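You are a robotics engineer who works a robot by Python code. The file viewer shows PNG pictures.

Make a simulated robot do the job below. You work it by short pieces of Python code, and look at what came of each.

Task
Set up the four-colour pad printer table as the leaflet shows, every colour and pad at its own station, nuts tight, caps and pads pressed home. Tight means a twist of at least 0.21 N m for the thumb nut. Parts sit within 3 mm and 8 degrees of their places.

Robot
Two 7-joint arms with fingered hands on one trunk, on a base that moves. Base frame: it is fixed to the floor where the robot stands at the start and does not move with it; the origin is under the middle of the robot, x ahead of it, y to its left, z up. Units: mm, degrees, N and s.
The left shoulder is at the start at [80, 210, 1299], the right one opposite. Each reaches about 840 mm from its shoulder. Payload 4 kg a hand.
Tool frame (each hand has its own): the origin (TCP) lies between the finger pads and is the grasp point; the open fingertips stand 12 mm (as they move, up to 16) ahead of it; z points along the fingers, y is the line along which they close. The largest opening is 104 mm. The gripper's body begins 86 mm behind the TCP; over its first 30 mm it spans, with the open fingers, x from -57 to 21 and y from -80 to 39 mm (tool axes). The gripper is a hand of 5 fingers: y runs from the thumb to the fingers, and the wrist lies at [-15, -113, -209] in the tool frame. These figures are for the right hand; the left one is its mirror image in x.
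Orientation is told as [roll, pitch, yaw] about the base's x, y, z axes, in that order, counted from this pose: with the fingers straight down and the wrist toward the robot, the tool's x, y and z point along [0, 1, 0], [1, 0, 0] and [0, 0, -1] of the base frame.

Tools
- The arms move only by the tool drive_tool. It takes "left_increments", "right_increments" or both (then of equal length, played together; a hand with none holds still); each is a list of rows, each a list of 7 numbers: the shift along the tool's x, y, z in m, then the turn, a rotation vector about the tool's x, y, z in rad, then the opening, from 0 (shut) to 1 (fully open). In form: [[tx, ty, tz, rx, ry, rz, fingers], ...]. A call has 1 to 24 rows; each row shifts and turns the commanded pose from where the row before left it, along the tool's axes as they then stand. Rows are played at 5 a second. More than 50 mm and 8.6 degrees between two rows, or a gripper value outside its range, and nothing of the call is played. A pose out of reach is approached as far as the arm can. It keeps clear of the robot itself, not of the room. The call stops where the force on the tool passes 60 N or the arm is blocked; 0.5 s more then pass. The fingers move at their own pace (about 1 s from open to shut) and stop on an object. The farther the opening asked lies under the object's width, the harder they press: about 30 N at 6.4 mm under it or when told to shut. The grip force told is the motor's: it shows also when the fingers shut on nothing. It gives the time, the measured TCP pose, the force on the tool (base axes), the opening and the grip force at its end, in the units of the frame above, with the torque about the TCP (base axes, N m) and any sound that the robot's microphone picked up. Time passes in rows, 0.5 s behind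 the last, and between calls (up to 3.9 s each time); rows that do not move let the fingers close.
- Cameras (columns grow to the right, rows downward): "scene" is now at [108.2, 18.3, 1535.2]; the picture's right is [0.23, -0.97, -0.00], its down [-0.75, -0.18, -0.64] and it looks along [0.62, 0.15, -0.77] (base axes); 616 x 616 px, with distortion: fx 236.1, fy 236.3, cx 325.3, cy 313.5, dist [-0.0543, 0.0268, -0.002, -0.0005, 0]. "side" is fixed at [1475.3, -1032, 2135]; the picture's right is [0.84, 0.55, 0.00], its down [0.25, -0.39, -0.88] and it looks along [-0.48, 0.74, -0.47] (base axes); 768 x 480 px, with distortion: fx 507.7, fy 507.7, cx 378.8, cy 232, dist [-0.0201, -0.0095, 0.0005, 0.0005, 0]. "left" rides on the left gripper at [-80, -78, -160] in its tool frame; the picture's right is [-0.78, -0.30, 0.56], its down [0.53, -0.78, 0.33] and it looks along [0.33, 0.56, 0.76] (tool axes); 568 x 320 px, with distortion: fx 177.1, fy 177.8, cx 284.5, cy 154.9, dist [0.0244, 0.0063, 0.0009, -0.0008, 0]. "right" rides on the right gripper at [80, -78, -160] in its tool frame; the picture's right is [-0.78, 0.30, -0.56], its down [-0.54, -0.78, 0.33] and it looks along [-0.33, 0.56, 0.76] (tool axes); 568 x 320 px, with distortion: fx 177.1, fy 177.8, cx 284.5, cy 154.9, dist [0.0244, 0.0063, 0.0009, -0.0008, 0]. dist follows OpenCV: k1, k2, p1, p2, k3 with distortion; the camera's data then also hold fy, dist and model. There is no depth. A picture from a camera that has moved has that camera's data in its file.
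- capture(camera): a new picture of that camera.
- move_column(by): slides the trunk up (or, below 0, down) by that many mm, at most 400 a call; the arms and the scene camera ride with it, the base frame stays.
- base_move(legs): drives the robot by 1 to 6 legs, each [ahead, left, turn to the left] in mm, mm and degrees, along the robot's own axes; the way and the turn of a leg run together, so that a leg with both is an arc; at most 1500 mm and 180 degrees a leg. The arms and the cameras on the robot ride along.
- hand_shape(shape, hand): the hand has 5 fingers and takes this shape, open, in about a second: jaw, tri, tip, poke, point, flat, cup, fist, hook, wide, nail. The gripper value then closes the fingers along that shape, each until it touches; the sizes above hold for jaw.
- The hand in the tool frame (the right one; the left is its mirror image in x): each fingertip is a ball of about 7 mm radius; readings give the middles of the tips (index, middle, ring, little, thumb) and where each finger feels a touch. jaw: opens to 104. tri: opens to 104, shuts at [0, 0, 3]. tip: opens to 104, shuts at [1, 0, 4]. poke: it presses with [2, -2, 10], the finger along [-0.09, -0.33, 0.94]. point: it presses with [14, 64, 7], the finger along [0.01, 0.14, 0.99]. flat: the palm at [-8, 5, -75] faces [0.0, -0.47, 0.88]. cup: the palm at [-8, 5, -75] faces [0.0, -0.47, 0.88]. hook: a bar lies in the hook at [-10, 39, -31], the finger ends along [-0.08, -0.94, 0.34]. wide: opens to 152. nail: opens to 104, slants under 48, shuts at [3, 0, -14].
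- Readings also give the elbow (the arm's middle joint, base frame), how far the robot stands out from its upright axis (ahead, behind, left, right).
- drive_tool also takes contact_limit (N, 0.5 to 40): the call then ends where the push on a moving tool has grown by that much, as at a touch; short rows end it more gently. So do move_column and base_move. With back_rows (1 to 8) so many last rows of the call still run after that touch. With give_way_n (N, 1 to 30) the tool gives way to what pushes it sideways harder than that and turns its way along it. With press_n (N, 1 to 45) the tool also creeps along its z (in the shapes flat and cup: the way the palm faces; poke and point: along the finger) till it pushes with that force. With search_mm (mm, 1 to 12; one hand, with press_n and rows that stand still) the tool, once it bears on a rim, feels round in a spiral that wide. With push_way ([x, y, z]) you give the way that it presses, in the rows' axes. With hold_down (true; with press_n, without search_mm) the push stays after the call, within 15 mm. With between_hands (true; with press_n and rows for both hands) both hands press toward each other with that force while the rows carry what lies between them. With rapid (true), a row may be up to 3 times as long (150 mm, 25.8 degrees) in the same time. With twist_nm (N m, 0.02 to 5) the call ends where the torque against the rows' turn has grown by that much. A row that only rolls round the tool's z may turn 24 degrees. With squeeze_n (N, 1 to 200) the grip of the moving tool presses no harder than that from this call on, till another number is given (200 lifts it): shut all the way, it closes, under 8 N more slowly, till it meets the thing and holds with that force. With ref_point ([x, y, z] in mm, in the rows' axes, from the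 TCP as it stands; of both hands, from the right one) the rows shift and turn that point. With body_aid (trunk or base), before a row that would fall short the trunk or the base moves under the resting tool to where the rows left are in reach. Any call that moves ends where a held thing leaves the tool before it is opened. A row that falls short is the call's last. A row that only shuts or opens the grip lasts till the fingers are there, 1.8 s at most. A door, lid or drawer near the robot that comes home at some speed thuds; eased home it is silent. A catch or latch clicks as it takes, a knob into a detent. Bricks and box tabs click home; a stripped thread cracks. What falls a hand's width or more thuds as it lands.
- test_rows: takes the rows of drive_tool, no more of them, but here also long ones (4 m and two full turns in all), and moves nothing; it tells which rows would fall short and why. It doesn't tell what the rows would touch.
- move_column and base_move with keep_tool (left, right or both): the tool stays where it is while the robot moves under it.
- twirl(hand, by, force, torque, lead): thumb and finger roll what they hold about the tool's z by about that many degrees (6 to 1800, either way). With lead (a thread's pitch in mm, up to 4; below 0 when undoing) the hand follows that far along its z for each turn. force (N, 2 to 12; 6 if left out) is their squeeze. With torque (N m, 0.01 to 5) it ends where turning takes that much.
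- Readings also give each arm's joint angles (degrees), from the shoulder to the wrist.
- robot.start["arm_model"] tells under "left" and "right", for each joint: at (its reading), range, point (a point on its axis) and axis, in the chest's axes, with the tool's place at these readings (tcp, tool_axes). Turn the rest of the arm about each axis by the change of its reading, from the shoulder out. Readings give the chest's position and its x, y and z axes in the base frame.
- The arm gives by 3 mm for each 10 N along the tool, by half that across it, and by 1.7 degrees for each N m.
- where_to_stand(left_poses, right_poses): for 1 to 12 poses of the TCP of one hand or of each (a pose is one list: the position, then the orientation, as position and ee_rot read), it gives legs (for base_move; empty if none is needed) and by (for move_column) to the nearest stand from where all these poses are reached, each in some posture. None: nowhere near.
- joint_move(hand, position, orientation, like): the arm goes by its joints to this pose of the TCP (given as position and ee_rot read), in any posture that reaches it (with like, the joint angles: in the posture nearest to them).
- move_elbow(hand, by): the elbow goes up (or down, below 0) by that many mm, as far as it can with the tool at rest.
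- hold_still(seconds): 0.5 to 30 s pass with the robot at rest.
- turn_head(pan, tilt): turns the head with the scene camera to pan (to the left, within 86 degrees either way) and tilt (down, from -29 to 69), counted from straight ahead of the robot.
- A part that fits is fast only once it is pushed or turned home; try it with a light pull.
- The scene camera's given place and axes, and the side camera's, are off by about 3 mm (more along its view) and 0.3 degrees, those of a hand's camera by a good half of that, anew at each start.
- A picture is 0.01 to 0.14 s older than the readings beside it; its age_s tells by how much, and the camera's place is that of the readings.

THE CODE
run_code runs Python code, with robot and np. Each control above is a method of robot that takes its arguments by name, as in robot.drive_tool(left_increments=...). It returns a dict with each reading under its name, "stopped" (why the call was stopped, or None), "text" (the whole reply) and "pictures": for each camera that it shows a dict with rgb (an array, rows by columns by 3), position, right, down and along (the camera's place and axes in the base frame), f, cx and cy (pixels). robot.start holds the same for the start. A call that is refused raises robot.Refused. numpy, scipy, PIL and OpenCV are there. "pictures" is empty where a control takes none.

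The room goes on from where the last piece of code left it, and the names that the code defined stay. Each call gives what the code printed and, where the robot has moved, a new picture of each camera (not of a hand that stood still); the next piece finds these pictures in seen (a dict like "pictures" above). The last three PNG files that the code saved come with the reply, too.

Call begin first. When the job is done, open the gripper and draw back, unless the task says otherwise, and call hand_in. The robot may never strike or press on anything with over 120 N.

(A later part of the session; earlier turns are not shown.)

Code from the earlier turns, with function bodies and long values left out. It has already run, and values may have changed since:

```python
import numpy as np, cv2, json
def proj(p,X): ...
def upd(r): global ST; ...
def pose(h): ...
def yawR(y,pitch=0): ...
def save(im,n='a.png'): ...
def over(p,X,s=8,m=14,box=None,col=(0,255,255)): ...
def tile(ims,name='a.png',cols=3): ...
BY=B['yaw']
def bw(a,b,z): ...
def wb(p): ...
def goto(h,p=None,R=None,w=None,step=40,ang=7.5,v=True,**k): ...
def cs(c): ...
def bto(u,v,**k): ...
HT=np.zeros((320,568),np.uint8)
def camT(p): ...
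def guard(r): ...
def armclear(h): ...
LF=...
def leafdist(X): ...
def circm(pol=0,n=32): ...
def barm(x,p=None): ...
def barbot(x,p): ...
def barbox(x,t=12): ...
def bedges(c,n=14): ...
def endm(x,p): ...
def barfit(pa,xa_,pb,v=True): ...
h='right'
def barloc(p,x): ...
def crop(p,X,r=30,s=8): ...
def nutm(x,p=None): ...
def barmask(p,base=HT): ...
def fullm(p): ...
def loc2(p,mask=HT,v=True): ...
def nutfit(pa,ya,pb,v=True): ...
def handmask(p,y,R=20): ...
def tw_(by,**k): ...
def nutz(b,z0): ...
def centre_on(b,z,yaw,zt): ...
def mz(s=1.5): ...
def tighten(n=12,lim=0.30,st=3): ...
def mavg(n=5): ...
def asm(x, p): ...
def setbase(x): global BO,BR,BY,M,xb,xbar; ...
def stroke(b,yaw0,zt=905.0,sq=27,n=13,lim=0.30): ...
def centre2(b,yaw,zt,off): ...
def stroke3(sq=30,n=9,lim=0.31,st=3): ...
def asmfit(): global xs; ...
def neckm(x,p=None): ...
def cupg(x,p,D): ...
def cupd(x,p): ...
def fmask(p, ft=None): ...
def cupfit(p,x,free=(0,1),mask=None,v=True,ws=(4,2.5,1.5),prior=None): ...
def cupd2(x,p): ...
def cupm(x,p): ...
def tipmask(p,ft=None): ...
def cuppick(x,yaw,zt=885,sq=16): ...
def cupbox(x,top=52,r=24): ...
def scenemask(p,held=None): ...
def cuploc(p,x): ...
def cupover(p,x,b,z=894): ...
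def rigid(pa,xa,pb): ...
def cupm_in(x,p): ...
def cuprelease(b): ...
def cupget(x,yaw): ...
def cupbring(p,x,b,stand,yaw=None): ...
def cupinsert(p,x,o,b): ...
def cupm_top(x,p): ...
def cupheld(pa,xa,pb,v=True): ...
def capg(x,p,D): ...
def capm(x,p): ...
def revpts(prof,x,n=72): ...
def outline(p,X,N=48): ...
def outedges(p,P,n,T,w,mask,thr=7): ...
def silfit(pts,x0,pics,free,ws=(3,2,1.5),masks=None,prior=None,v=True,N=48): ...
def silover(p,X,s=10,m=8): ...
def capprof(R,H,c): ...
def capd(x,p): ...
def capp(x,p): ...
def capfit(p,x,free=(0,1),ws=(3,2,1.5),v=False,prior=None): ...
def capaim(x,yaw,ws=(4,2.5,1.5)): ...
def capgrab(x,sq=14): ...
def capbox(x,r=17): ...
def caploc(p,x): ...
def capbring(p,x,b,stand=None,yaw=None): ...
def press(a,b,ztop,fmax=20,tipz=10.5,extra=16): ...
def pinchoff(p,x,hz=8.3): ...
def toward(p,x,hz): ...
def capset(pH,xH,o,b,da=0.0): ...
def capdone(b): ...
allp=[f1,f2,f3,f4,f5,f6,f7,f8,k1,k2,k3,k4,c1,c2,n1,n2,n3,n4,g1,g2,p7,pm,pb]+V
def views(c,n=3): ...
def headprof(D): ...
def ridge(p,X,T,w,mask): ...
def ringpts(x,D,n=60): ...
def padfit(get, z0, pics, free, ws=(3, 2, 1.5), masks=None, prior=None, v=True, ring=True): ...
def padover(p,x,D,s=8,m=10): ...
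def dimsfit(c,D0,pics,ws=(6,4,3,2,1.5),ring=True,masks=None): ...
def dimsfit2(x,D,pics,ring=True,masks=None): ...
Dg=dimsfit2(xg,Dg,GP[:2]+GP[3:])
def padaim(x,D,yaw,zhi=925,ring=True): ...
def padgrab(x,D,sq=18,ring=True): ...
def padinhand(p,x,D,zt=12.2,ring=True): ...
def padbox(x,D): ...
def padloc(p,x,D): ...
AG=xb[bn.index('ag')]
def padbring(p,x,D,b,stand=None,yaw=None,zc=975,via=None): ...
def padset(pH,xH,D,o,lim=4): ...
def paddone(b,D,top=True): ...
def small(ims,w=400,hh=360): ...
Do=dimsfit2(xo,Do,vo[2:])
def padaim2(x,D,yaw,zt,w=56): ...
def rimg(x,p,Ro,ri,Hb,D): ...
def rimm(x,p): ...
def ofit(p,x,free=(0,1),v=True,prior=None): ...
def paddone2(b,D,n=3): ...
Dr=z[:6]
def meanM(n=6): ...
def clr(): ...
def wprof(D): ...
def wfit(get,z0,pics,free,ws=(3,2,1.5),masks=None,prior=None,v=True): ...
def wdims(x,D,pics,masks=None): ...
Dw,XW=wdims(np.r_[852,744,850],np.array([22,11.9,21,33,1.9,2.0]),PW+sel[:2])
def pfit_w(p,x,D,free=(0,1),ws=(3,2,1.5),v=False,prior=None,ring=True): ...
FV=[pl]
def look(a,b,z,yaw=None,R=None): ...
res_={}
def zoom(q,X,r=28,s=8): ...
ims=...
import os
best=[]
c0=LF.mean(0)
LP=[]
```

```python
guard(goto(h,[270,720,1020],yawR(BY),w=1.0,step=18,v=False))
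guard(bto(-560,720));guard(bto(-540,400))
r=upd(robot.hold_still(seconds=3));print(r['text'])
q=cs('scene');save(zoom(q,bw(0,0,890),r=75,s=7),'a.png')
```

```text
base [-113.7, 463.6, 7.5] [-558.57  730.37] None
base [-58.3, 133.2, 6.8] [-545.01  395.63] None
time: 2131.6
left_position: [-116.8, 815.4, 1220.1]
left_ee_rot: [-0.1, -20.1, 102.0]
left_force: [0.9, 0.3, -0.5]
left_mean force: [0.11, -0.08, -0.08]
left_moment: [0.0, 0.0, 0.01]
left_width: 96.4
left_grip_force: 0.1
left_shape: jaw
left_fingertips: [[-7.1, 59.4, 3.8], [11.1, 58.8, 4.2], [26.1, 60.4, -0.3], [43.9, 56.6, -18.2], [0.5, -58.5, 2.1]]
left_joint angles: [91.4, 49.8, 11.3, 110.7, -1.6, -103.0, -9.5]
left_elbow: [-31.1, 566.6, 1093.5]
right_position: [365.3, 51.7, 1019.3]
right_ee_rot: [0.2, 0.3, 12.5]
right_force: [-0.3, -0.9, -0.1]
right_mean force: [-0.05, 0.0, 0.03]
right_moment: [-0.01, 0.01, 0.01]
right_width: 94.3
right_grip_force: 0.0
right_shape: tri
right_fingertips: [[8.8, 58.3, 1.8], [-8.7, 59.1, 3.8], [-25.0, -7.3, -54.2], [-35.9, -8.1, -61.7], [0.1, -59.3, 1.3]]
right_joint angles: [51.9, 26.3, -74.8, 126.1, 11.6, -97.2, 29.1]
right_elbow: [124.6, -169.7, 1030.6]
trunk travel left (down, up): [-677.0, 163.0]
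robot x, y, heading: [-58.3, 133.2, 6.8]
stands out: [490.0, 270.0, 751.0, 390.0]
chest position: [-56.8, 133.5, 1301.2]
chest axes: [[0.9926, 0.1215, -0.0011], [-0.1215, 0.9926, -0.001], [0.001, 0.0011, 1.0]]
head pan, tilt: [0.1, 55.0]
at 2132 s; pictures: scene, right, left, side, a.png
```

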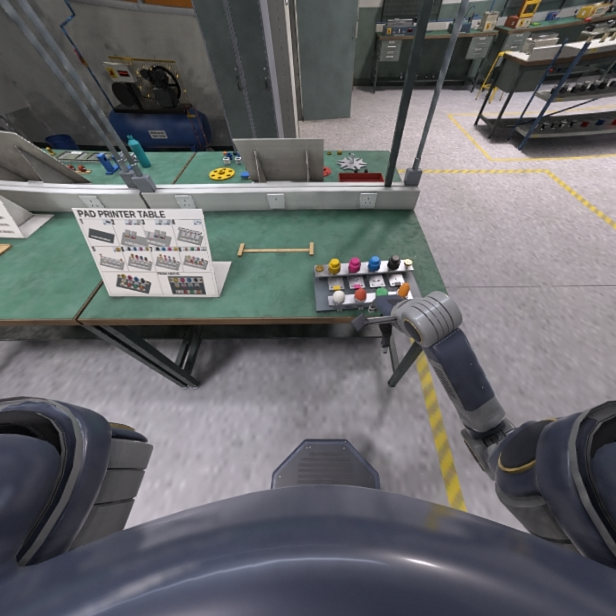

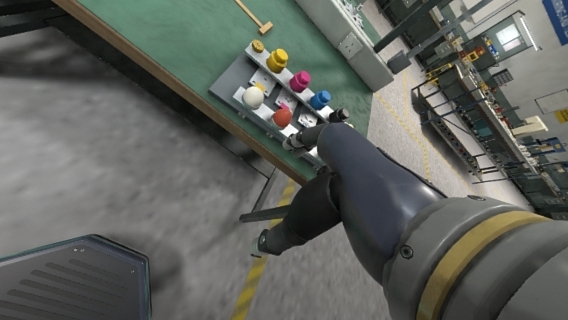

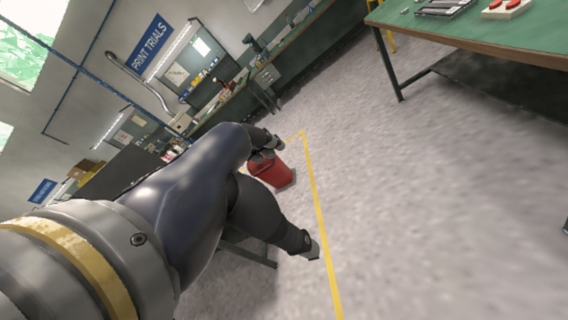

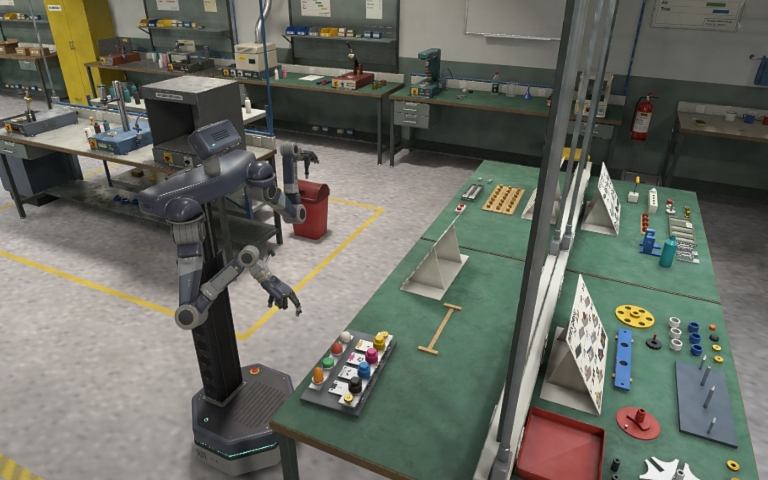

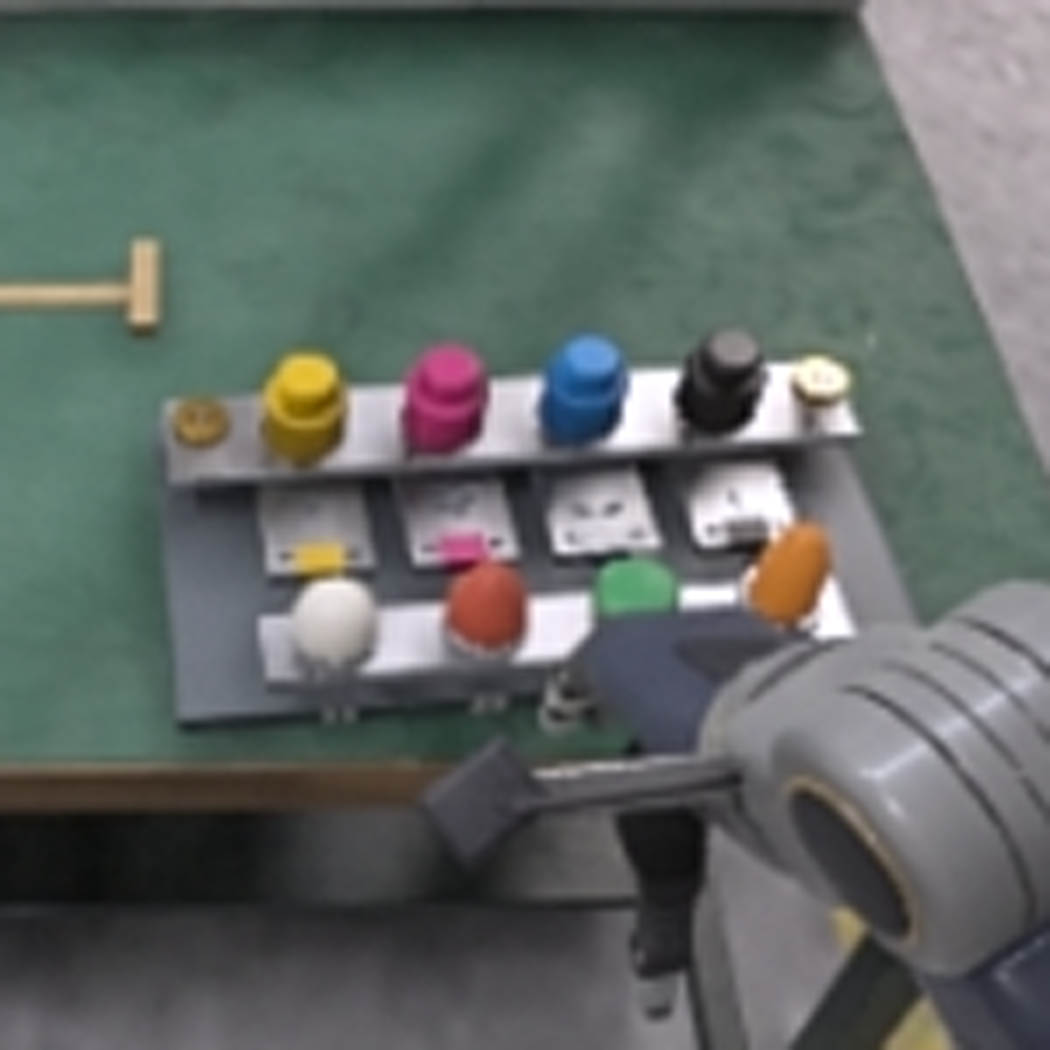

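Request:
hand_in()

```text
Handed in.
```

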